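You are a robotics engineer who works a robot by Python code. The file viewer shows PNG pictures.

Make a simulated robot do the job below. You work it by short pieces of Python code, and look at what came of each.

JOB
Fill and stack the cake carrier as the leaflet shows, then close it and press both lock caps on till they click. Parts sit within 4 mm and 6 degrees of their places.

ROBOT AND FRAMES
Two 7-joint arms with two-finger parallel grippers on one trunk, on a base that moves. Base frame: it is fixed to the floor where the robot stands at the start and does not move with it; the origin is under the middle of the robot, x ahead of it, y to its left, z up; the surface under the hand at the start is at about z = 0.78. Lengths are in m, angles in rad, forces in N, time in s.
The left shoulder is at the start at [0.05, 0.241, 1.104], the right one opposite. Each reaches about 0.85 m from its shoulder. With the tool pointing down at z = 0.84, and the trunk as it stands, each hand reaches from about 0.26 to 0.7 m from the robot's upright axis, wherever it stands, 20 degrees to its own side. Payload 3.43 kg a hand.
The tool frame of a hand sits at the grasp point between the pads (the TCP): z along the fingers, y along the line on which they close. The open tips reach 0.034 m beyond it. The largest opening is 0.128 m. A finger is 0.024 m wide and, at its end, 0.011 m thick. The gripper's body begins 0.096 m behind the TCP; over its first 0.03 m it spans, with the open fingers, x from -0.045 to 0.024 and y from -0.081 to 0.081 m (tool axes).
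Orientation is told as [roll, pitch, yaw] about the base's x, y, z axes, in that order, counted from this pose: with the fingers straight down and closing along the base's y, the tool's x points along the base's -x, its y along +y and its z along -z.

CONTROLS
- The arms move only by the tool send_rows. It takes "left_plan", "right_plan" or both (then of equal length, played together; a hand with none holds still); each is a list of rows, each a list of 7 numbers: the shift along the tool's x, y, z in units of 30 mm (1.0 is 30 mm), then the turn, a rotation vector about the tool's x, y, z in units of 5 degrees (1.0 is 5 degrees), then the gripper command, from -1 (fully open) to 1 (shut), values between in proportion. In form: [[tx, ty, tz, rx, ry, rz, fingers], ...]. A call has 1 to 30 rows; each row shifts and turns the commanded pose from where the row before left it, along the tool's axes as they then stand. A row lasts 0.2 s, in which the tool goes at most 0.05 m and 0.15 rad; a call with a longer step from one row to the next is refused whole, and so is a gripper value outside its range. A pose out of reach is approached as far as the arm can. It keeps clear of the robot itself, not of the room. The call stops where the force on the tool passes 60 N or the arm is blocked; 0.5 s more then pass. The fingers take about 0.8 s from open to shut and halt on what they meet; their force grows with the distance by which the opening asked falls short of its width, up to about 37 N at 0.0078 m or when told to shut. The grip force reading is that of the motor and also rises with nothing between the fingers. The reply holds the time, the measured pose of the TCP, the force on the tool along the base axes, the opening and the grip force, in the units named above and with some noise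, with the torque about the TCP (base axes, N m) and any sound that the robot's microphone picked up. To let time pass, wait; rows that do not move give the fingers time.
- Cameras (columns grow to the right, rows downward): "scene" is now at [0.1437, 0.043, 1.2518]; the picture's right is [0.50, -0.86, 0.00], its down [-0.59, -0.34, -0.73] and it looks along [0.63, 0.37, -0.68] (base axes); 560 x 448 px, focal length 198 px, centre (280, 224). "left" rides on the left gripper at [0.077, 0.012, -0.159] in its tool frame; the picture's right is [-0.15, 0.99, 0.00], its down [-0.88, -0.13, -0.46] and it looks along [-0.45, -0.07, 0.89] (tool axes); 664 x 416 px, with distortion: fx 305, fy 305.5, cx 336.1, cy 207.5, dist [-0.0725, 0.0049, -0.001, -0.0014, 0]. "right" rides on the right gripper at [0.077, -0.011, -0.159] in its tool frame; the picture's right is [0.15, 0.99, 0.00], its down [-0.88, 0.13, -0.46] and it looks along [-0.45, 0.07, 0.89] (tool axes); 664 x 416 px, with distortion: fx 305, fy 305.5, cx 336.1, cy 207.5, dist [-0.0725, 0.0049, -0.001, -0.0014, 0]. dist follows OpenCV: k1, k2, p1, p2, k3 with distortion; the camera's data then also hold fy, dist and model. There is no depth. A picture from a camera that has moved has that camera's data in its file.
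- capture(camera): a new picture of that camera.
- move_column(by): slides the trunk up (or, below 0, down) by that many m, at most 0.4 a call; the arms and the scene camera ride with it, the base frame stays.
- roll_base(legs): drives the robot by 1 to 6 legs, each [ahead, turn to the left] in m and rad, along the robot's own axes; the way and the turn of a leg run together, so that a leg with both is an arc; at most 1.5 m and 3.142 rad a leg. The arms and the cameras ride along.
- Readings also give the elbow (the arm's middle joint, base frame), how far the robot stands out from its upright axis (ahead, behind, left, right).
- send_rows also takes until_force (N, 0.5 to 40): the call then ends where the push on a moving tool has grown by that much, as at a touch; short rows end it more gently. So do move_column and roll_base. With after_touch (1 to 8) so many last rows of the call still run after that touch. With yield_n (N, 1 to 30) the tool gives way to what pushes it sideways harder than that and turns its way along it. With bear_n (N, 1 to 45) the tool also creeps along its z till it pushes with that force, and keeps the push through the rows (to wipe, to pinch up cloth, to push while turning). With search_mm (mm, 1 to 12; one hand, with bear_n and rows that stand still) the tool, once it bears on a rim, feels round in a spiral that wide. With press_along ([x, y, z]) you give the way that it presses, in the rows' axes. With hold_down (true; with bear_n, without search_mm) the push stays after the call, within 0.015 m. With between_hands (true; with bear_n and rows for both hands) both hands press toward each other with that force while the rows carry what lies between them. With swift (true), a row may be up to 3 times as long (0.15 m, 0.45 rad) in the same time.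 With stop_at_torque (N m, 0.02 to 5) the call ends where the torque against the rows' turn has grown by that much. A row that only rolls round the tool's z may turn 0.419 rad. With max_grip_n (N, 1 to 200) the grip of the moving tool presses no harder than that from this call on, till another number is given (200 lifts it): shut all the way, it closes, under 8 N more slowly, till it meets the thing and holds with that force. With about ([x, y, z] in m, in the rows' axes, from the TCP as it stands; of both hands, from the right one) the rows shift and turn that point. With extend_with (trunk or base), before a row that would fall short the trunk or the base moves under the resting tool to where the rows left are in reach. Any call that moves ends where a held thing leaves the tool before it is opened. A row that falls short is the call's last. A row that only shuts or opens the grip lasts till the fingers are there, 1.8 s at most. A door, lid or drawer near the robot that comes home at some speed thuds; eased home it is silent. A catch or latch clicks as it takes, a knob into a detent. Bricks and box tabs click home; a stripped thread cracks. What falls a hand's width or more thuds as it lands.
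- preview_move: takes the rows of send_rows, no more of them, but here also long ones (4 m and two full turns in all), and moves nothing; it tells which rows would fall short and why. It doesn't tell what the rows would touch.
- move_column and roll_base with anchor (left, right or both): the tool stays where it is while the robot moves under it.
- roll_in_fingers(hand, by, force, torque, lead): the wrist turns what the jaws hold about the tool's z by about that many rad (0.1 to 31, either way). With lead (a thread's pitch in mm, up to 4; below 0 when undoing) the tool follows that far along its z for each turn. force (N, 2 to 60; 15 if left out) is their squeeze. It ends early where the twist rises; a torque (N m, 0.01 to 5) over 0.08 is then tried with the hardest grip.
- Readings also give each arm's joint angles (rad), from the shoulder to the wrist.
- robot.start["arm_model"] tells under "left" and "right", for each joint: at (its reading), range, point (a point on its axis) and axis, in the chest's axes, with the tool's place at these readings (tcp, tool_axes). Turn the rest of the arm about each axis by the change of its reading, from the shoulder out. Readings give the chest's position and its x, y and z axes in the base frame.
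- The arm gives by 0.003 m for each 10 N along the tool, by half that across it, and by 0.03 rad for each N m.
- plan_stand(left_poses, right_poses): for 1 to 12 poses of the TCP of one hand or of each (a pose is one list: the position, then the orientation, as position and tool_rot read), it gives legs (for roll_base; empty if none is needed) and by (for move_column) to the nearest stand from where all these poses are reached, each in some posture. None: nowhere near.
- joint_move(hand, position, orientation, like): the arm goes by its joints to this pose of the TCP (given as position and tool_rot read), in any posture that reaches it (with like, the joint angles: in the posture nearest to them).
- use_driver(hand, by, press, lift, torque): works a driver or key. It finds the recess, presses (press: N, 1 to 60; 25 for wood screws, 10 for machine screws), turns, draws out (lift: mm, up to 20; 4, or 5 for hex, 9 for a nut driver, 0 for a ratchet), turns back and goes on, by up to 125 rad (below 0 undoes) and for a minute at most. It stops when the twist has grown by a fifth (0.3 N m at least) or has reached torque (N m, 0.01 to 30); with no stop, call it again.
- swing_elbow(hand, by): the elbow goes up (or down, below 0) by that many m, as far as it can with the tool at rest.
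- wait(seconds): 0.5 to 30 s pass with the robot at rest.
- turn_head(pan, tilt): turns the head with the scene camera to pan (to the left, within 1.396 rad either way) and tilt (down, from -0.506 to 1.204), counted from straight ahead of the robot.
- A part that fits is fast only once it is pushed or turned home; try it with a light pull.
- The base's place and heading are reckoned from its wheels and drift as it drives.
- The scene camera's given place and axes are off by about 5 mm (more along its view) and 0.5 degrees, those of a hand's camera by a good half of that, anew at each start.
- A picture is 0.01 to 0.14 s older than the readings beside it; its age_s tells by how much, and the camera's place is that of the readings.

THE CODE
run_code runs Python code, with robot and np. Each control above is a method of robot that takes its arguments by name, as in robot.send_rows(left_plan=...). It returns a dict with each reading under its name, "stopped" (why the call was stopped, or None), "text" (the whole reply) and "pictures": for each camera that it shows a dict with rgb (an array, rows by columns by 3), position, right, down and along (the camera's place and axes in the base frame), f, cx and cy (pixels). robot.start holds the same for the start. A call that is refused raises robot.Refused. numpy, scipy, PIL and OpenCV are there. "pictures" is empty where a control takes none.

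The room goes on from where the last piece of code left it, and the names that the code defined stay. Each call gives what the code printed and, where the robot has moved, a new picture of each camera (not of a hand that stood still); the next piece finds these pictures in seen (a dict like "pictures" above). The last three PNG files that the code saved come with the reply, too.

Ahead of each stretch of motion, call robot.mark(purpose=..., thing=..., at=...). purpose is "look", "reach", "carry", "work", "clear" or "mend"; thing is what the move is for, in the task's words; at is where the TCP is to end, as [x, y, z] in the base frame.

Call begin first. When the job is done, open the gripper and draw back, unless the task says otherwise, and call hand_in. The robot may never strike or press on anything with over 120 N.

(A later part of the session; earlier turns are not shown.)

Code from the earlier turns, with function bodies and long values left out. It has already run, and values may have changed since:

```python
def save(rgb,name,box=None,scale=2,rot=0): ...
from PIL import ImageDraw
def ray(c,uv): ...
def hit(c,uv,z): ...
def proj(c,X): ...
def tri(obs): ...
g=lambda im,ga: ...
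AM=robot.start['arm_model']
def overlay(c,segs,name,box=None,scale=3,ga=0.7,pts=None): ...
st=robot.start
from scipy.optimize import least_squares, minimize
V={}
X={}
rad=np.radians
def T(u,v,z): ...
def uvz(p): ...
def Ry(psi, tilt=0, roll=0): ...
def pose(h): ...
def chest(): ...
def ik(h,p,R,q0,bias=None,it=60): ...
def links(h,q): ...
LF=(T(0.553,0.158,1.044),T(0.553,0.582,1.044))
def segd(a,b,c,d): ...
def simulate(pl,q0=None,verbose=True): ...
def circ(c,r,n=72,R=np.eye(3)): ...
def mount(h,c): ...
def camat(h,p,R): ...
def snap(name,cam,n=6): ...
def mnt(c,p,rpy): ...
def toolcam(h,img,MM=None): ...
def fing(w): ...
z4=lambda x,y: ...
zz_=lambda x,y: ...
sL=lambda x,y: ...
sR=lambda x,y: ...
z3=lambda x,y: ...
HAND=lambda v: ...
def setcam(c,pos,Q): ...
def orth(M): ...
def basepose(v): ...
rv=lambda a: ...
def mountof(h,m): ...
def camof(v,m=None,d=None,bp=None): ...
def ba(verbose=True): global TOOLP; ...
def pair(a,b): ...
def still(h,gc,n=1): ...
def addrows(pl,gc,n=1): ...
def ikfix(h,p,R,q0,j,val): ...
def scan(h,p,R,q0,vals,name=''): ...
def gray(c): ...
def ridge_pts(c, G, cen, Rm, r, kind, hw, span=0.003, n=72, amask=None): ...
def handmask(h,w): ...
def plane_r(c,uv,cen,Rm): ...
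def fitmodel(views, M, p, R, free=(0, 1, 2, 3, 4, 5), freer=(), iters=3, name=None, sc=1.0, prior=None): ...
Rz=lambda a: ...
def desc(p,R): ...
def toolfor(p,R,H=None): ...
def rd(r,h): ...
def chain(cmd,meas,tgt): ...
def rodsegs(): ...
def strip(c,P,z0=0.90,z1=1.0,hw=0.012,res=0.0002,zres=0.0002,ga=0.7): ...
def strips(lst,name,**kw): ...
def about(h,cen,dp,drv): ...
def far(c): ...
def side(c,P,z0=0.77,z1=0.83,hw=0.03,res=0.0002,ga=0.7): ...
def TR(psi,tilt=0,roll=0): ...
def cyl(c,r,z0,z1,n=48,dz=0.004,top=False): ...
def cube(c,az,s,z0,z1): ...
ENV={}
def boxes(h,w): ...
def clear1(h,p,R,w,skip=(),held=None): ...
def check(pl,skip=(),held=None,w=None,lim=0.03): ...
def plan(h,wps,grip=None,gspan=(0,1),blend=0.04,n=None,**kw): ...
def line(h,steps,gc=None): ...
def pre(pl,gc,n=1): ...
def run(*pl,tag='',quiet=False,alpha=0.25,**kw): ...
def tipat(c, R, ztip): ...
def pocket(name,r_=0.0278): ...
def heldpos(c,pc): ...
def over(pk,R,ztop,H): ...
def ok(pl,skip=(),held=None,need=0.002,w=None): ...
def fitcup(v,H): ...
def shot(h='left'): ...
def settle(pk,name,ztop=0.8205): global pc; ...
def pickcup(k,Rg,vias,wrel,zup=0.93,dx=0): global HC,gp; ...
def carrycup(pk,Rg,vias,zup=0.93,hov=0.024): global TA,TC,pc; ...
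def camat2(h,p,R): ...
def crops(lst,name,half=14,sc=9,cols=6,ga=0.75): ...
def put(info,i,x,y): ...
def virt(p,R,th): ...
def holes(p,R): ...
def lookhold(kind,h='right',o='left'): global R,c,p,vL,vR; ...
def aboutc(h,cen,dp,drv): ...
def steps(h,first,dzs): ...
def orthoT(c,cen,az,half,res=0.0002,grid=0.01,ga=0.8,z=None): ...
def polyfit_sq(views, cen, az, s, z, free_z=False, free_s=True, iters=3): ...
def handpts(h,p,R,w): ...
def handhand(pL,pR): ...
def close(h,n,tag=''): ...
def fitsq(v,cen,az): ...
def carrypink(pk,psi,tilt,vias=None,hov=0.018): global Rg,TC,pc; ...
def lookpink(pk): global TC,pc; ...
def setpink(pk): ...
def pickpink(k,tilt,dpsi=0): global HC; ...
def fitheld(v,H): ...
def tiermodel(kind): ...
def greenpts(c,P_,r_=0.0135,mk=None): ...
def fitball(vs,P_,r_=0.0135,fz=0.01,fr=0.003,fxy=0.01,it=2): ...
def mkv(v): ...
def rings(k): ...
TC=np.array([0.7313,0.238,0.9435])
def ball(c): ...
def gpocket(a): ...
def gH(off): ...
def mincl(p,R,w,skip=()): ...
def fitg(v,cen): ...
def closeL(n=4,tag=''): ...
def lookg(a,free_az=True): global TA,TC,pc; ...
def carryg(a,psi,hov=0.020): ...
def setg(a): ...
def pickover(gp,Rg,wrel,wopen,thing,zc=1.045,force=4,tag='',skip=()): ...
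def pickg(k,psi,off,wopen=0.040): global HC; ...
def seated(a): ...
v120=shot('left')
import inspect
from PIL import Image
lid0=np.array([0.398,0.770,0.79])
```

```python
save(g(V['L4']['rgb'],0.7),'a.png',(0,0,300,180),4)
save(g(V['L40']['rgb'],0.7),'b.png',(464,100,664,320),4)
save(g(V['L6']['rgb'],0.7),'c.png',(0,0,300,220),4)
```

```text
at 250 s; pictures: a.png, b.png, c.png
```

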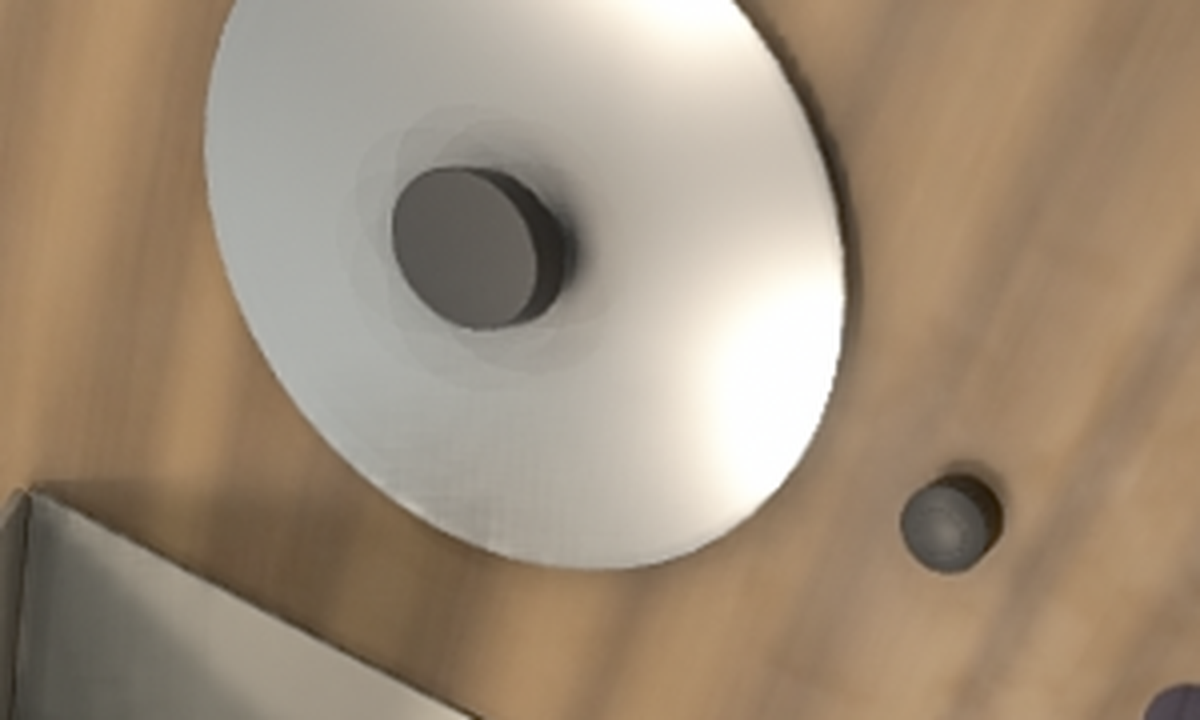

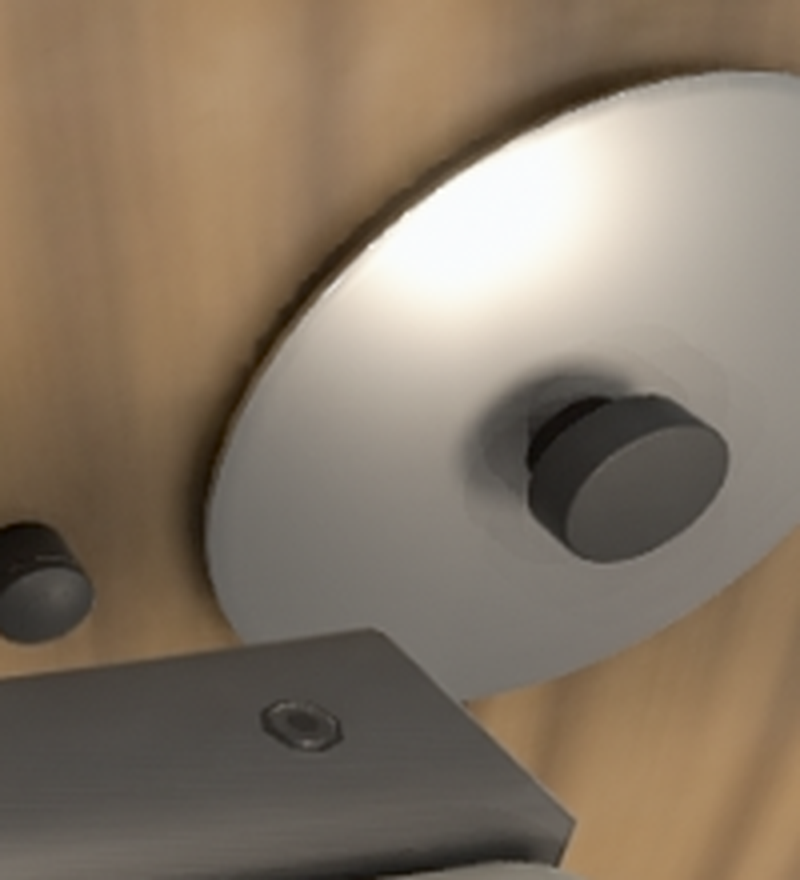

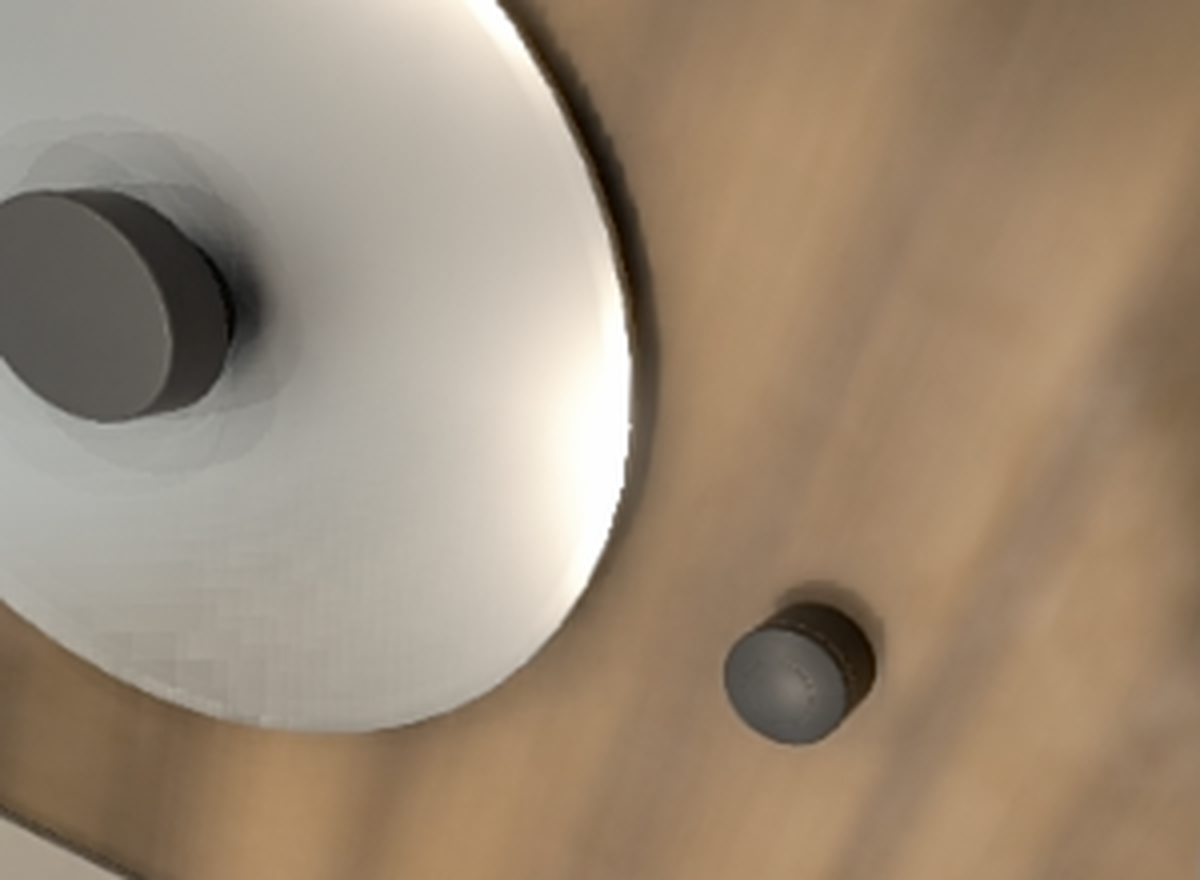

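```python
def px(pts,box,sc): return (np.array(pts,float))/sc-0.5+np.array(box[:2])
KT={'L4':px([(392,225),(410,180),(450,167),(490,180),(525,220),(537,265),(528,305),(490,329),(450,320),(410,280)],(0,0),4),
'L40':px([(566,520),(580,480),(620,445),(680,427),(720,440),(728,465),(705,510),(660,548),(605,562),(575,548)],(464,100),4),
'L6':px([(50,191),(100,205),(150,265),(170,340),(160,395),(110,422),(50,400),(0,355)],(0,0),4)}
RM={'L4':px([(206,140),(215,230),(260,350),(340,460),(450,540),(590,570),(700,545),(790,470),(835,370),(845,290),(830,190),(790,80),(740,0),(235,0)],(0,0),4),
'L40':px([(207,550),(225,450),(280,350),(370,250),(470,170),(600,105),(720,72),(790,73),(240,640),(480,700),(600,668),(700,605),(790,535)],(464,100),4),
'L6':px([(500,0),(570,110),(615,240),(632,380),(620,510),(570,620),(480,695),(340,732),(200,707),(80,655),(0,602)],(0,0),4)}
def fitcirc(obs,x0,fix=None):
    cams={v:camof(v) for v in obs}
    def res(x):
        o=[]
        for v,uv in obs.items():
            P=np.array([hit(cams[v],u,x[2]) for u in uv]); o.append(np.linalg.norm(P[:,:2]-x[:2],axis=1)-x[3])
        if fix: o+= [[(x[k]-val)*100] for k,val in fix.items()]
        return np.concatenate(o)
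    s=least_squares(res,x0,x_scale=0.001); print(s.x.round(4),'rms %.2f mm'%(np.sqrt((s.fun**2).mean())*1000)); return s.x
kt=fitcirc(KT,[0.398,0.77,0.81,0.016]); rm=fitcirc(RM,[0.398,0.77,0.785,0.078])
KB={'L4':px([(568,255),(555,215),(520,178),(555,300)],(0,0),4),'L40':px([(528,490),(545,450),(580,418),(640,394)],(464,100),4),'L6':px([(228,320),(205,255),(165,208),(215,380)],(0,0),4)}
kb=fitcirc(KB,[0.398,0.77,0.80,0.016],fix={0:kt[0],1:kt[1],3:kt[3]})
for v in ['L4','L6','L40']: print(v,camof(v)['position'].round(3))
print(uvz(kt[:3]))
```

```text
[0.3999 0.7732 0.8065 0.0167] rms 0.55 mm
[0.3999 0.7734 0.7865 0.0784] rms 0.80 mm
[0.3999 0.7732 0.7955 0.0167] rms 0.31 mm
L4 [0.546 0.903 1.091]
L6 [0.542 0.903 0.992]
L40 [0.595 0.593 0.982]
[0.50486365 0.70916866 0.80649461]
at 250 s; pictures: none, as the robot has not moved
```

```python
X['knob']=kt[:3].copy()
print(st['text'][:1500])
hm=np.array([0.8447,0.2704,0.82])
for v in V:
    c=camof(v); uv=proj(c,hm[None])[0]; d=(hm-c['position'])@c['along']; H,W=c['rgb'].shape[:2]
    if d>0 and 0<uv[0]<W and 0<uv[1]<(H if v[0]=='S' else 300): print(v,np.round(uv),round(d,3),uvz(c['position']).round(2),end=' | ')
```

```text
time: 249.8
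left_position: [0.6999, 0.279, 0.9367]
left_tool_rot: [0.0, -0.001, -0.892]
left_wrist_force: [-0.7, -0.1, -0.3]
left_moment: [-0.04, 0.01, 0.0]
left_grip_width: 0.0294
left_gripper_force: 4.1
left_joint angles: [1.504, 0.508, -1.655, 1.445, 1.529, -1.449, 0.112]
left_elbow: [0.5221, 0.5188, 1.211]
right_position: [0.7676, -0.0431, 1.0692]
right_tool_rot: [0.352, 0.003, -0.21]
right_wrist_force: [0.4, -0.2, -0.8]
right_moment: [0.0, 0.01, -0.03]
right_grip_width: 0.0357
right_gripper_force: 0.1
right_joint angles: [1.607, 0.52, -1.417, 1.028, -1.354, 1.517, -2.471]
right_elbow: [0.4771, -0.2336, 1.2452]
left joints allow a turn about the tool's z of: [2.967, -2.793]
trunk travel left (down, up): [-0.401, 0.0]
robot x, y, heading: [0.1696, 0.1623, -0.059]
stands out: [0.651, 0.28, 0.439, 0.443]
chest position: [0.1696, 0.1659, 1.2283]
chest axes: [[0.9982, -0.06, 0.0001], [0.06, 0.9982, 0.0], [-0.0001, 0.0, 1.0]]
head pan, tilt: [0.202, 0.798]
stopped in row 7 (left hand): the force on the tool changed by as much as was asked; the commanded pose now lies on the row's line, as far along as the tool got
L3 [239. 267.] 0.661 [0.58 0.51 1.35] | R3 [413. 231.] 0.609 [0.54 0.03 1.34] | S3 [260. 224.] 0.763 [0.34 0.11 1.37] | R4 [469. 141.] 0.478 [ 0.66 -0.17  1.19] | S4 [260. 224.] 0.763 [0.34 0.11 1.37] | R4b [469. 142.] 0.477 [ 0.66 -0.17  1.19] | S4b [260. 224.] 0.765 [0.34 0.11 1.37] | L7 [490. 163.] 0.362 [0.65 0.15 1.17] | R7 [469. 142.] 0.477 [ 0.66 -0.17  1.19] | S7 [260. 223.] 0.761 [0.34 0.11 1.37] | L8 [490. 163.] 0.361 [0.65 0.15 1.17] | R8 [469. 141.] 0.477 [ 0.66 -0.17  1.19] | L9 [487. 167.] 0.357 [0.66 0.15 1.16] | R9 [469. 141.] 0.478 [ 0.66 -0.17  1.19] | L10 [501. 175.] 0.33 [0.66 0.15 1.13] | R10 [469. 141.] 0.477 [ 0.66 -0.17  1.19] | L11 [583. 237.] 0.214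 [0.66 0.15 1.  ] | R11 [469. 141.] 0.478 [ 0.66 -0.17  1.19] | S11 [260. 223.] 0.761 [0.34 0.11 1.37] | R12 [469. 141.] 0.478 [ 0.66 -0.17  1.19] | L14 [476. 169.] 0.209 [0.76 0.18 1.02] | L15 [490. 179.] 0.193 [0.75 0.18 1.  ] | L17 [498. 255.] 0.242 [0.7  0.23 1.02] | L18 [509. 268.] 0.226 [0.7  0.23 1.  ] | L20 [261. 243.] 0.251 [0.71 0.09 1.01] | L21 [254. 263.] 0.23 [0.71 0.09 0.99] | L26 [255. 204.] 0.523 [0.7  0.53 1.17] | R28 [477.  98.] 0.39 [0.7  0.24 1.23] | L29 [236. 203.] 0.545 [0.67 0.56 1.17] | R30 [507. 110.] 0.326 [0.7  0.24 1.16] | L31 [235. 203.] 0.545 [0.67 0.56 1.17] | S30 [272. 223.] 0.763 [0.34 0.12 1.37] | R32 [518. 116.] 0.303 [0.7  0.24 1.13] | L33 [235. 203.] 0.546 [0.67 0.56 1.17] | S32 [272. 223.] 0.763 [0.34 0.12 1.37] | R34 [572. 136.] 0.23 [0.7  0.24 1.05] | L35 [235. 203.] 0.546 [0.67 0.56 1.16] | L38 [288. 299.] 0.312 [0.68 0.07 1.08] | L41 [270. 212.] 0.29 [0.71 0.1  1.06] | L42 [266. 225.] 0.274 [0.71 0.1  1.04] | L44 [444. 169.] 0.268 [0.72 0.18 1.06] | L45 [451. 180.] 0.254 [0.72 0.18 1.04] | L47 [448. 263.] 0.296 [0.69 0.21 1.08] | L48 [452. 271.] 0.283 [0.69 0.21 1.06] | L49 [291. 219.] 0.559 [0.74 0.53 1.22] | R51 [505. 130.] 0.339 [0.68 0.23 1.16] | L52 [291. 218.] 0.559 [0.74 0.53 1.22] | Sx [272. 223.] 0.763 [0.34 0.12 1.37] | R53 [534. 144.] 0.287 [0.68 0.23 1.1 ] | L54 [291. 219.] 0.559 [0.74 0.53 1.22] | L55 [  4. 234.] 0.195 [0.76 0.38 0.99] | L56 [  1. 233.] 0.194 [0.76 0.38 0.99] | L57 [255. 179.] 0.319 [0.73 0.11 1.12] | L58 [248. 187.] 0.302 [0.73 0.11 1.1 ] | L59 [ 90. 265.] 0.207 [0.77 0.34 0.99] | L60 [372. 197.] 0.331 [0.73 0.16 1.12] | L61 [374. 205.] 0.311 [0.73 0.16 1.1 ] | L63 [445. 105.] 0.283 [0.76 0.17 1.12] | L64 [451. 107.] 0.266 [0.77 0.17 1.1 ] | L67 [299. 258.] 0.366 [0.68 0.04 1.12] | L68 [295. 269.] 0.349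 [0.67 0.04 1.1 ] | L69 [295. 269.] 0.349 [0.67 0.04 1.1 ] | L71 [394. 262.] 0.368 [0.64 0.16 1.12] | L72 [394. 262.] 0.368 [0.64 0.16 1.12] | L73 [396. 273.] 0.351 [0.64 0.16 1.1 ] | L74 [396. 273.] 0.351 [0.64 0.16 1.1 ] | L76 [444. 213.] 0.337 [0.7  0.25 1.12] | L77 [444. 213.] 0.337 [0.7  0.25 1.12] | L78 [451. 222.] 0.321 [0.7  0.25 1.1 ] | L79 [451. 222.] 0.321 [0.7  0.25 1.1 ] |
at 250 s; pictures: none, as the robot has not moved
```

```python
def mosaic(lst,name,cols=2,W=560):
    o=Image.new('RGB',(cols*(W+4),((len(lst)-1)//cols+1)*(W+4))); info=[]
    for i,(v,P,half) in enumerate(lst):
        u=proj(camof(v),np.array(P)[None])[0]; x0,y0=int(round(u[0]))-half,int(round(u[1]))-half
        im=Image.fromarray(g(V[v]['rgb'],0.7)).crop((x0,y0,x0+2*half,y0+2*half)).resize((W,W),Image.LANCZOS)
        ImageDraw.Draw(im).text((2,2),v,fill=(255,255,0)); ox,oy=(i%cols)*(W+4),(i//cols)*(W+4); o.paste(im,(ox,oy)); info.append((v,x0,y0,ox,oy,W/(2*half)))
    o.save(name); return info
hm=np.array([0.8447,0.2704,0.805])
inf1=mosaic([('L7',hm,100),('R7',hm,70),('L26',hm,50),('R28',hm,100)],'a.png')
inf2=mosaic([('L10',hm,110),('L14',hm,150),('L49',hm,50),('R51',hm,110)],'b.png')
print(inf1,inf2)
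save(g(V['R7']['rgb'],0.7),'c.png',None,1.6)
```

```text
[('L7', 384, 59, 0, 0, 2.8), ('R7', 393, 69, 564, 0, 4.0), ('L26', 210, 150, 0, 564, 5.6), ('R28', 372, -4, 564, 564, 2.8)] [('L10', 385, 61, 0, 0, 2.5454545454545454), ('L14', 318, 12, 564, 0, 1.8666666666666667), ('L49', 245, 165, 0, 564, 5.6), ('R51', 389, 17, 564, 564, 2.5454545454545454)]
at 250 s; pictures: a.png, b.png, c.png
```

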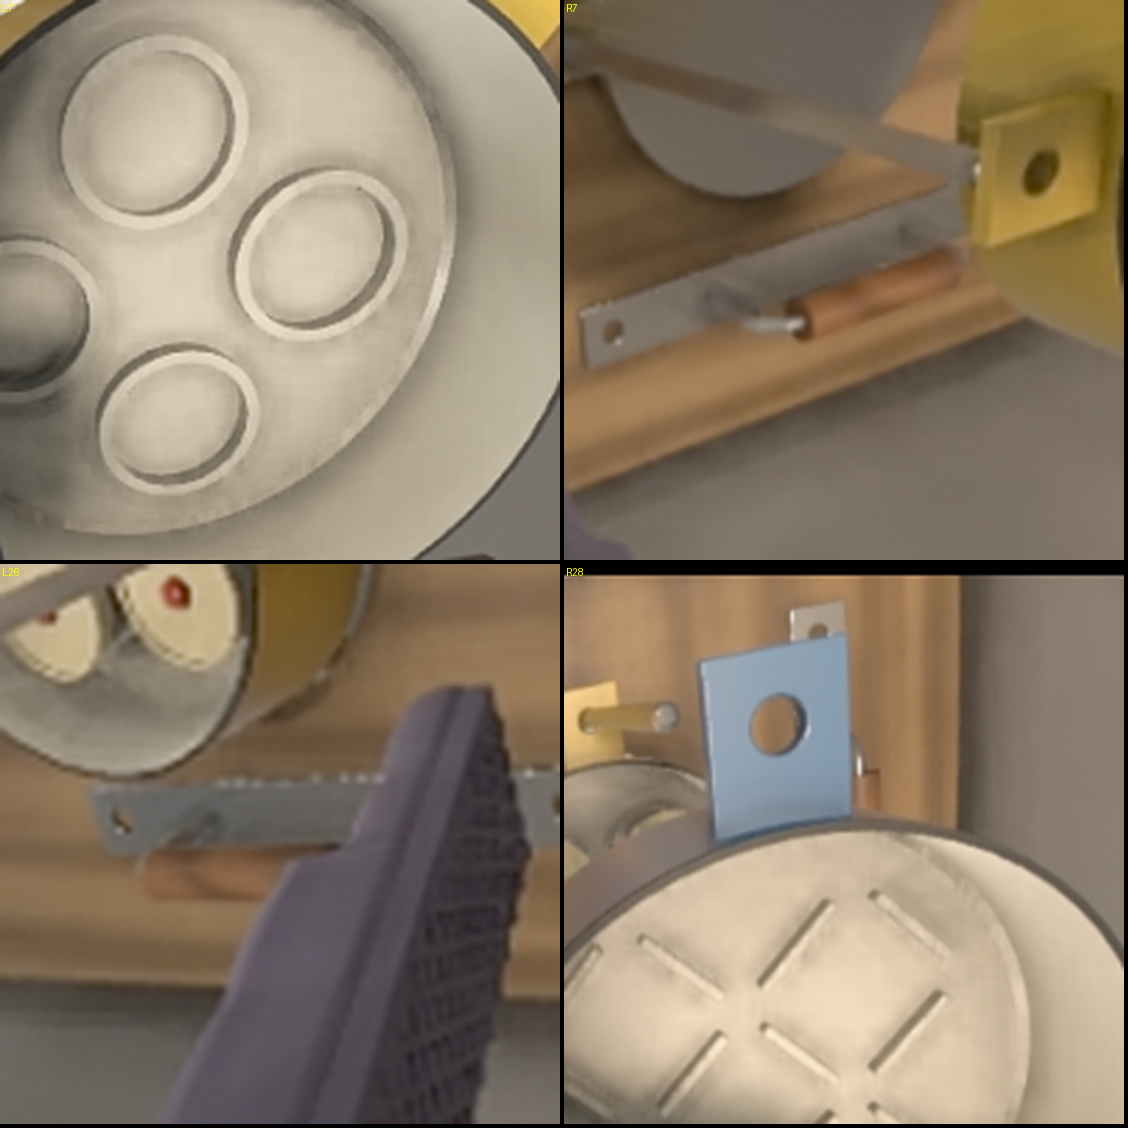

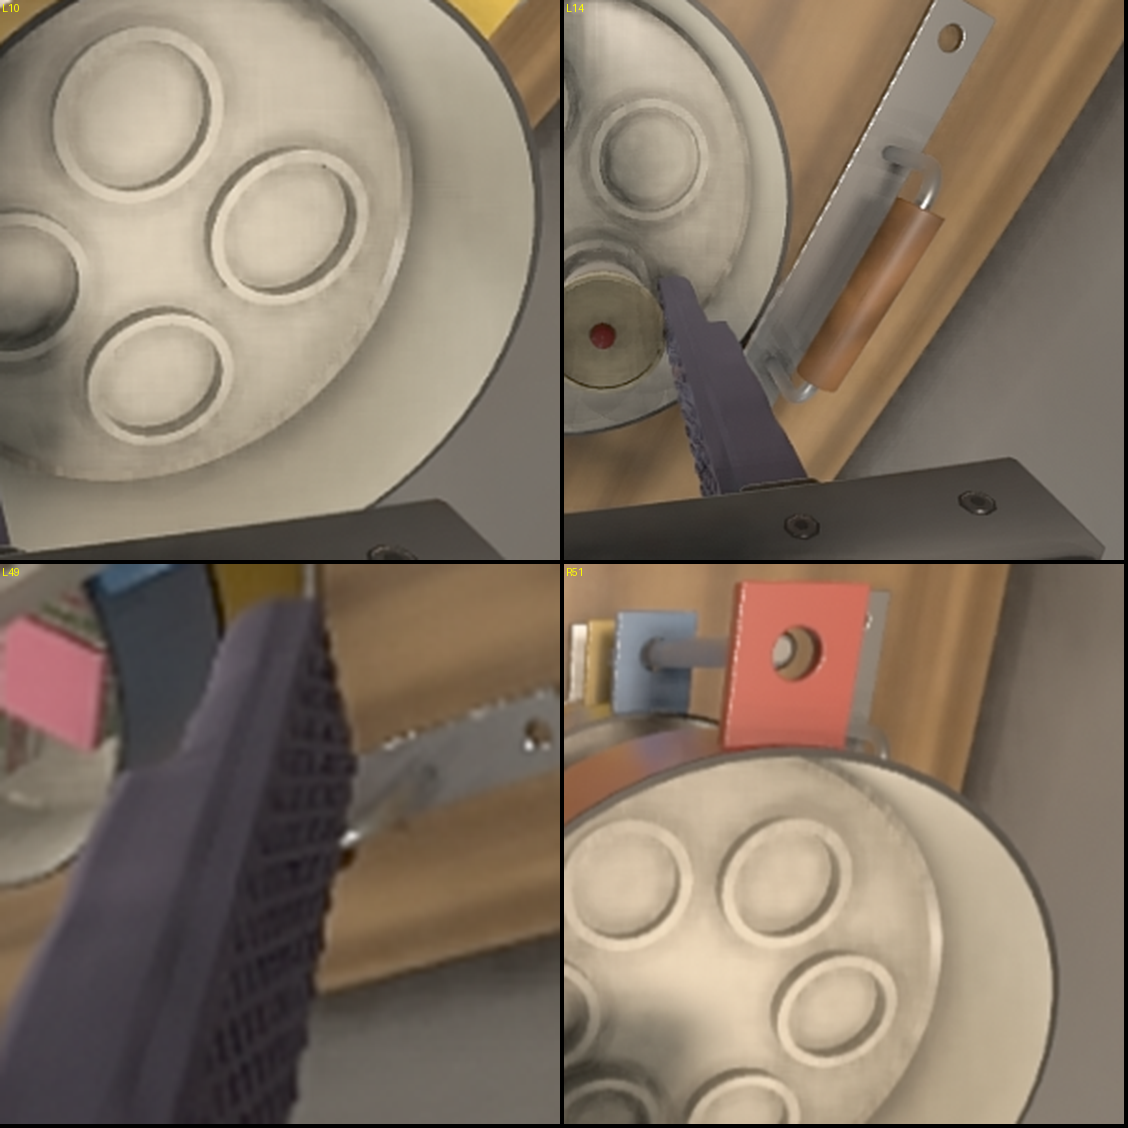

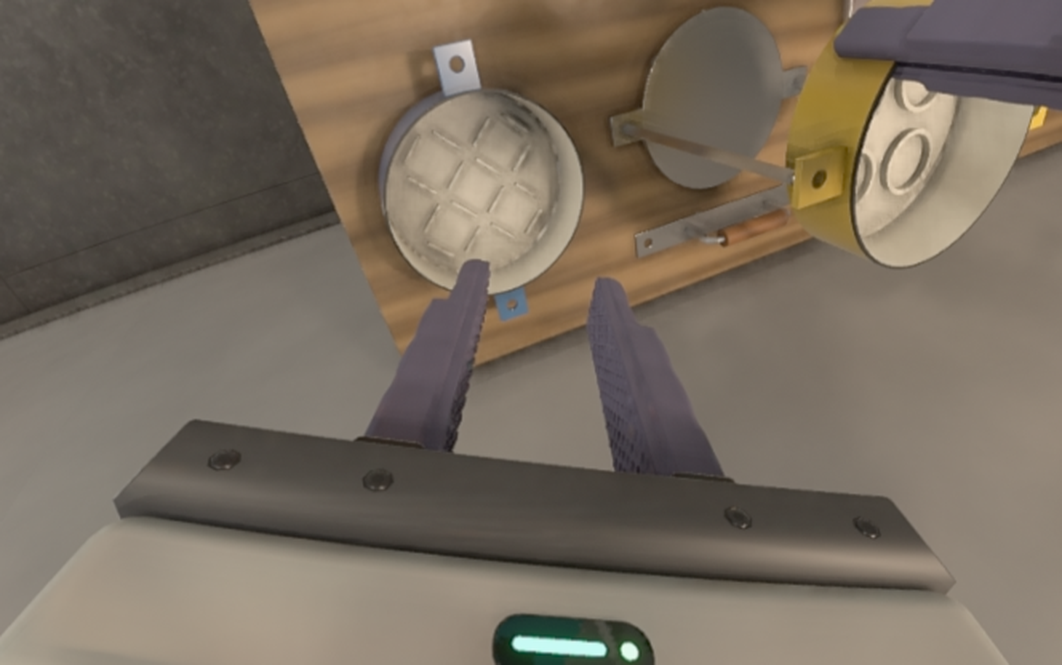

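```python
def mp(inf,i,pt): v,x0,y0,ox,oy,sc=inf[i]; return (np.array(pt,float)-[ox,oy])/sc-0.5+[x0,y0]
c14,c7=camof('L14'),camof('R7')
for nm,a,b in [('hL',(921,208.5),(955,264)),('hR',(816.5,381.5),(802,320)),('fL',(888,153),(905,234)),('fR',(770,358),(718,305))]:
    r_=tri([(c14,mp(inf2,1,a)),(c7,mp(inf1,1,b))]); print(nm,r_)
for p in [(898,199),(944,218),(798,373),(835,390)]: print(uvz(hit(c14,mp(inf2,1,p),0.818)).round(4))
for p in [(888,153),(770,358),(938,-3),(996,17),(951,37)]: print('strip',uvz(hit(c14,mp(inf2,1,p),0.7829)).round(4))
for p in [(582,312),(588,368),(613,333),(718,305),(905,234)]: print('strip R7',uvz(hit(c7,mp(inf1,1,p),0.7829)).round(4))
for p in [(1122,40),(835,478)]: print('table edge',uvz(hit(c14,mp(inf2,1,p),0.7785)).round(4))
for p in [(0,325),(333,211),(0,337),(338,222)]: print('floor',uvz(hit(c7,np.array(p)/1.6,0.0)).round(4))
save(g(V['R7']['rgb'],0.6),'a.png',(0,100,260,240),4)
vr=shot('right'); save(g(V[vr]['rgb'],0.6),'b.png',None,1.6); print(vr)
save(g(V['Sx']['rgb'],0.6),'c.png',(340,150,560,330),5)
```

```text
hL (array([0.83638291, 0.30519954, 0.82774316]), [array([-1.3, -0.6]), array([0.2, 0.5])])
hR (array([0.84958117, 0.23445774, 0.8249516 ]), [array([-1.1, -0.7]), array([0.2, 0.6])])
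fL (array([0.8372751 , 0.3196045 , 0.78288206]), [array([0.3, 0.2]), array([-0. , -0.2])])
fR (array([0.85191746, 0.22277326, 0.78519563]), [array([1.8, 1.1]), array([-0.3, -1.1])])
[0.8682 0.184  0.818 ]
[0.888  0.1851 0.818 ]
[0.8703 0.1104 0.818 ]
[0.8889 0.1092 0.818 ]
strip [0.8736 0.1984 0.7829]
strip [0.8739 0.1001 0.7829]
strip [0.8607 0.253  0.7829]
strip [0.8852 0.2571 0.7829]
strip [0.873  0.2439 0.7829]
strip R7 [0.8616 0.0396 0.7829]
strip R7 [0.8865 0.0403 0.7829]
strip R7 [0.8749 0.0527 0.7829]
strip R7 [0.8781 0.1026 0.7829]
strip R7 [0.8743 0.1985 0.7829]
table edge [0.9412 0.2752 0.7785]
table edge [0.9455 0.0486 0.7785]
floor [ 0.9685 -1.068   0.    ]
floor [ 0.9568 -0.3063  0.    ]
floor [ 0.9933 -1.0863  0.    ]
floor [ 0.9842 -0.3055  0.    ]
R80
at 250 s; pictures: a.png, b.png, c.png
```

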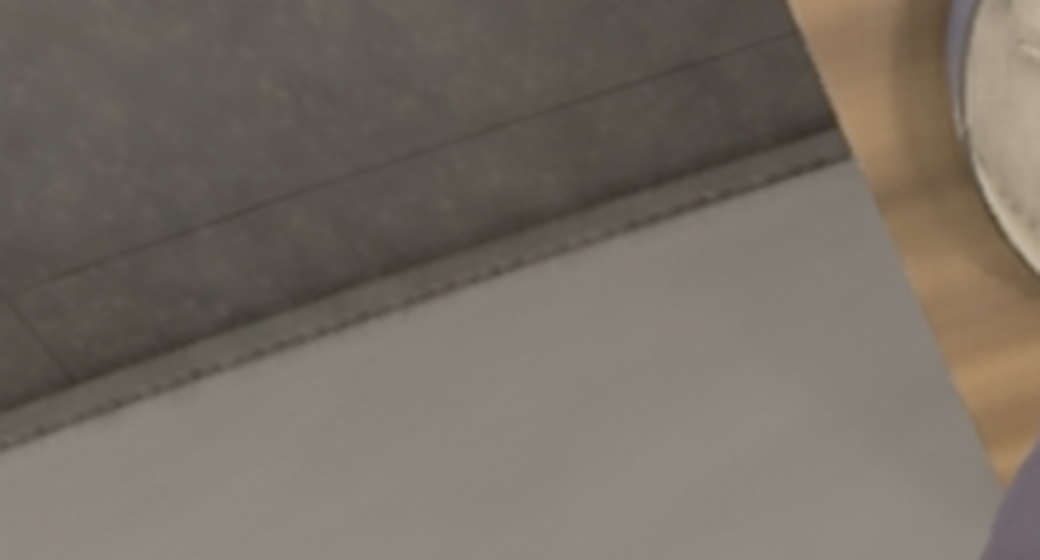

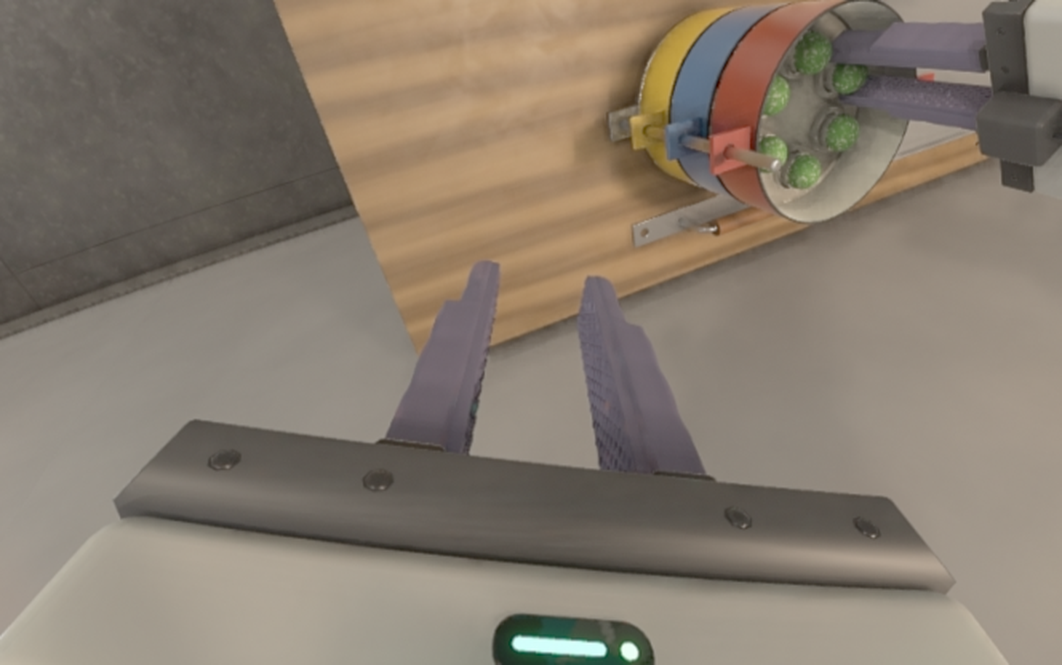

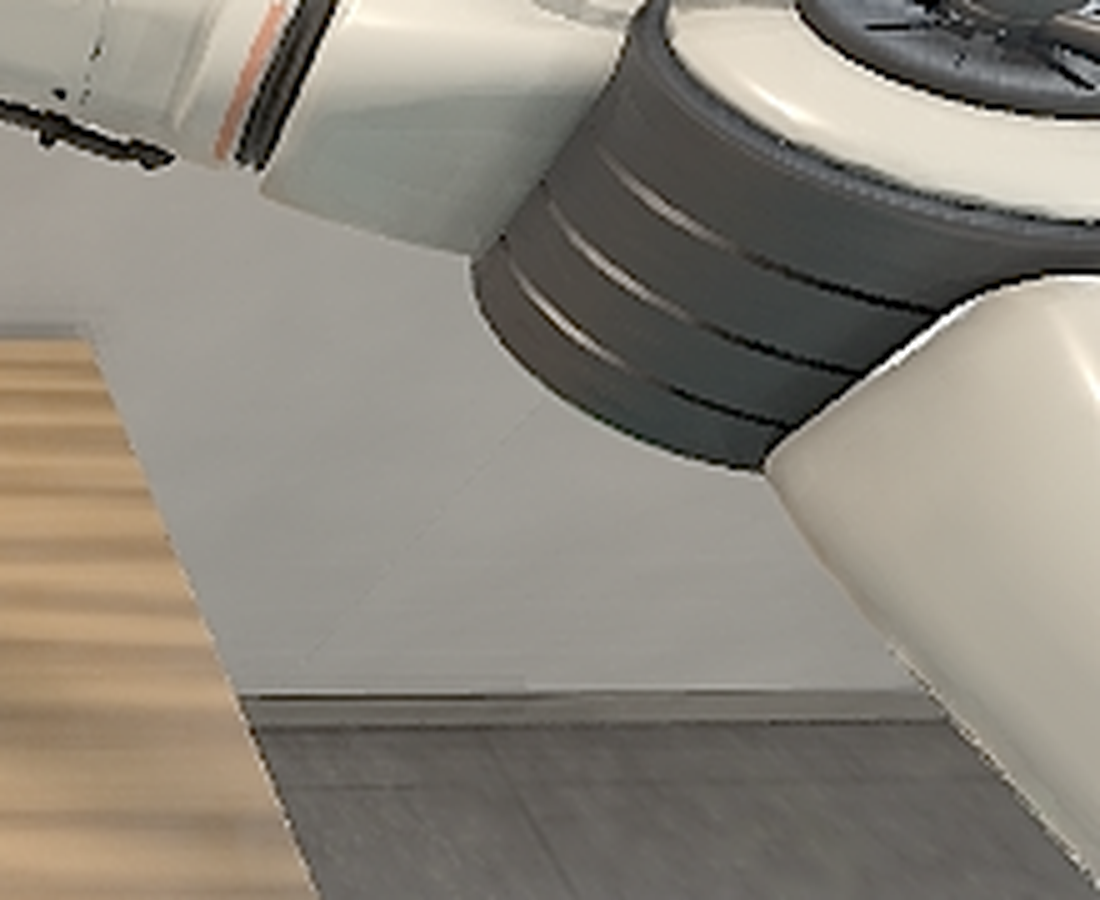

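```python
cS=camof('Sx')
# wall line from two views
def lineplane(c,a,b):
    n=np.cross(ray(c,a)[0],ray(c,b)[0]); n/=np.linalg.norm(n); return n,n@c['position']
for nm,(a1,b1,a2,b2) in {'floor':((0,412),(835,125),(255,727),(945,718)),'top':((0,452),(853,160),(240,694),(915,690))}.items():
    n1,d1=lineplane(c7,px(a1,(0,100),4),px(b1,(0,100),4)); n2,d2=lineplane(cS,px(a2,(340,150),5),px(b2,(340,150),5))
    for vv in (-0.3,-0.7):
        ev=T(0,1,0)-T(0,0,0); P=np.linalg.solve(np.array([n1,n2,ev]),[d1,d2,vv]); print(nm,uvz(P).round(4))
BA=98.87; eb=np.array([np.cos(rad(BA)),np.sin(rad(BA)),0]); ea=np.array([eb[1],-eb[0],0]); ez=np.array([0,0,1.])
BC=0.5*(np.array(X['barL'])+np.array(X['barR'])); HZ=0.0425
def barpts(c,R,part='all'):
    # R: columns across, along, up; origin: middle of strip top
    o=[]
    if part in('all','strip'):
        o+=[[a,b,z] for a in (-0.0125,0,0.0125) for b in np.arange(-0.108,0.109,0.004) for z in (0,-0.004)]
        o+=[[0.003*np.cos(t),s*0.049+0.003*np.sin(t),z] for s in (1,-1) for t in np.arange(0,6.28,1.05) for z in np.arange(0,HZ,0.004)]
    if part in('all','handle'):
        o+=[[0.009*np.cos(t),b,HZ+0.009*np.sin(t)] for t in np.arange(0,6.28,0.52) for b in np.arange(-0.036,0.0361,0.004)]
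    return c+np.array(o)@R.T
RB0=np.c_[ea,eb,ez]
ENV['bar']=barpts(BC,RB0,'strip'); ENV['handle']=barpts(BC,RB0,'handle')
LIDENV=np.vstack([cyl(TC,0.0785,0.9435,0.947,96,top=True),cyl(TC,0.0167,0.947,0.968,24,top=True)])
ENV['lid']=LIDENV
def barR(al,be,flip=False):
    # al: wrist leans toward +v along the handle; be: wrist leans toward the robot about the handle
    R=Ry(BA-180+(180 if flip else 0),-al if flip else al)
    return rv(-eb*rad(be))@R
R=barR(50,20); print(uvz(R[:,2]),uvz(R[:,1]),uvz(R[:,0]))
qc=np.array(st['left_joint angles'])
print(AM['left']['range'])
for al in (30,40,50,60):
  for be in (0,10,20,30):
    R=barR(al,be); gp=BC+HZ*ez+0.008*eb-R[:,2]*0.020
    cl=clear1('left',gp,R,0.04,skip=('handle',))
    q,e=ik('left',gp,R,qc,it=200); k=links('left',q); m=min(segd(k[1],k[3],*LF)-0.065,segd(k[3],k[5],*LF)-0.047)
    print(al,be,'err %.4f'%e,q.round(2),'leaf %.3f'%m,', '.join('%s %.3f %s'%(kk,*v) for kk,v in sorted(cl.items(),key=lambda x:x[1][0])[:4]))
```

```text
floor [ 0.9521 -0.3     0.0034]
floor [ 0.9604 -0.7    -0.0031]
top [ 0.9646 -0.3     0.0858]
top [ 0.9734 -0.7     0.0732]
[ 0.23012105 -0.76302083 -0.60402277] [0.93960776 0.01262818 0.34202014] [ 0.25334079  0.64625052 -0.71984631]
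[[-1.15192, 2.96706], [-0.40143, 2.56563], [-2.56563, 2.56563], [0.03491, 2.51327], [-2.86234, 2.86234], [-2.00713, 2.00713], [-3.00197, 3.00197]]
30 0 err 0.0070 [ 1.24  0.17 -1.35  0.24  1.88 -1.19 -1.47] leaf 0.029 wall -0.010 body, stack -0.005 body, lid -0.004 body, ears 0.022 body
30 10 err 0.0000 [ 1.19  0.42 -1.42  0.76  1.78 -0.94 -1.26] leaf 0.018 stack -0.010 body, lid -0.004 body, ears 0.002 body, rodL 0.008 body
30 20 err 0.0000 [ 1.18  0.54 -1.52  1.03  1.64 -0.7  -1.1 ] leaf 0.018 stack -0.012 body, rodL -0.009 body, ears -0.006 body, lid -0.005 bulge
30 30 err 0.0000 [ 1.22  0.62 -1.68  1.21  1.4  -0.46 -0.86] leaf 0.026 rodL -0.020 body, stack -0.014 bulge, lid -0.013 bulge, ears -0.009 body
40 0 err 0.0106 [ 1.18  0.27 -1.27  0.33  2.01 -1.17 -1.57] leaf 0.012 wall -0.009 body, stack 0.005 fin-1, lid 0.014 body, ears 0.022 body
40 10 err 0.0000 [ 1.12  0.42 -1.29  0.66  1.96 -0.95 -1.52] leaf -0.001 ears 0.002 body, stack 0.003 fin-1, wall 0.006 body, rodL 0.011 body
40 20 err 0.0000 [ 1.08  0.55 -1.36  0.93  1.9  -0.71 -1.47] leaf -0.007 ears -0.004 body, rodL -0.004 body, stack 0.001 fin-1, lid 0.011 bulge
40 30 err 0.0000 [ 1.07  0.63 -1.48  1.1   1.86 -0.46 -1.46] leaf -0.003 ears -0.017 body, rodL -0.011 body, stack -0.002 bulge, lid 0.010 bulge
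50 0 err 0.0212 [ 1.16  0.18 -1.13  0.03  2.12 -1.28 -1.84] leaf 0.009 wall -0.009 body, stack 0.006 fin-1, bar 0.023 fin-1, ears 0.023 body
50 10 err 0.0000 [ 1.07  0.35 -1.16  0.42  2.13 -1.06 -1.82] leaf -0.014 wall 0.003 body, stack 0.004 fin-1, ears 0.011 body, rodL 0.017 body
50 20 err 0.0000 [ 0.98  0.5  -1.17  0.75  2.12 -0.83 -1.84] leaf -0.030 ears -0.004 body, stack 0.002 fin-1, rodL 0.005 body, bar 0.017 tip-1
50 30 err 0.0000 [ 0.92  0.57 -1.18  0.92  2.13 -0.64 -1.95] leaf -0.033 rodL -0.001 body, ears -0.001 body, stack 0.001 fin-1, bar 0.012 tip-1
60 0 err 0.0347 [ 1.11  0.21 -1.03  0.03  2.22 -1.34 -1.95] leaf -0.006 wall -0.009 body, stack 0.008 fin-1, bar 0.020 fin-1, tray 0.024 cam
60 10 err 0.0150 [ 1.01  0.33 -0.99  0.33  2.2  -1.16 -2.  ] leaf -0.030 wall 0.000 body, stack 0.005 fin-1, ears 0.012 body, bar 0.019 fin-1
60 20 err 0.0000 [ 0.99  0.33 -1.01  0.32  2.28 -1.09 -2.2 ] leaf -0.035 stack 0.004 fin-1, wall 0.009 body, ears 0.011 body, rodL 0.017 body
60 30 err 0.0000 [ 0.88  0.44 -0.98  0.59  2.29 -0.92 -2.3 ] leaf -0.045 stack 0.004 fin-1, bar 0.013 tip-1, rodL 0.014 body, ears 0.015 body
at 250 s; pictures: none, as the robot has not moved
```

```python
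cR=camof('R80')
def intool(c,uv,axis,val):
    o=c['tR'].T@(c['position']-c['tp']); d=c['tR'].T@ray(c,uv)[0]; return o+d*(val-o[axis])/d[axis]
for p in [(195,420),(890,497)]: print(intool(cR,np.array(p)/1.6,2,-0.096).round(4))
for p in [(115,500),(955,582),(120,518),(948,597),(2,635),(1005,660)]: print(intool(cR,np.array(p)/1.6,0,0.024).round(4),intool(cR,np.array(p)/1.6,0,0.020).round(4))
def boxsegs(h,p,R,w,names=None):
    S=[]
    for k,(lo,hi) in boxes(h,w).items():
        if names and k not in names: continue
        C=np.array([[x,y,z] for x in (lo[0],hi[0]) for y in (lo[1],hi[1]) for z in (lo[2],hi[2])])@R.T+p
        for i in range(8):
            for b in (1,2,4):
                if not i&b: S.append((C[i],C[i|b]))
    return S
snap('Sy','scene',6)
p,R=pose('right'); overlay(camof('Sy'),boxsegs('right',p,R,0.036,['body','cam','bulge','neck']),'a.png',(350,50,560,220),5.5)
p,R=pose('left'); overlay(camof('Sy'),boxsegs('left',p,R,0.029,['body','cam','bulge','neck']),'b.png',(190,120,330,260),7.5)
print([ (v,uvz(camof(v)['tp']).round(2)) for v in ['R8','R9','R10','R11']])
c=camof('L26'); cr=camof('R27'); overlay(c,boxsegs('right',cr['tp'],cr['tR'],0.03,['body','cam','bulge','neck']),'c.png',None,1.7)
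```

```text
[ 0.0222 -0.0635 -0.096 ]
[ 0.0222  0.064  -0.096 ]
[ 0.024  -0.0624 -0.1159] [ 0.02   -0.0659 -0.1128]
[ 0.024   0.0612 -0.1163] [ 0.02    0.0664 -0.1131]
[ 0.024  -0.0597 -0.1186] [ 0.02   -0.063  -0.1156]
[ 0.024   0.0576 -0.119 ] [ 0.02    0.0627 -0.116 ]
[ 0.024  -0.0612 -0.1353] [ 0.02   -0.0646 -0.1335]
[ 0.024   0.0595 -0.1289] [ 0.02    0.0647 -0.1266]
[('R8', array([ 0.76, -0.14,  1.04])), ('R9', array([ 0.76, -0.14,  1.04])), ('R10', array([ 0.76, -0.14,  1.04])), ('R11', array([ 0.76, -0.14,  1.04]))]
at 250 s; pictures: a.png, b.png, c.png
```

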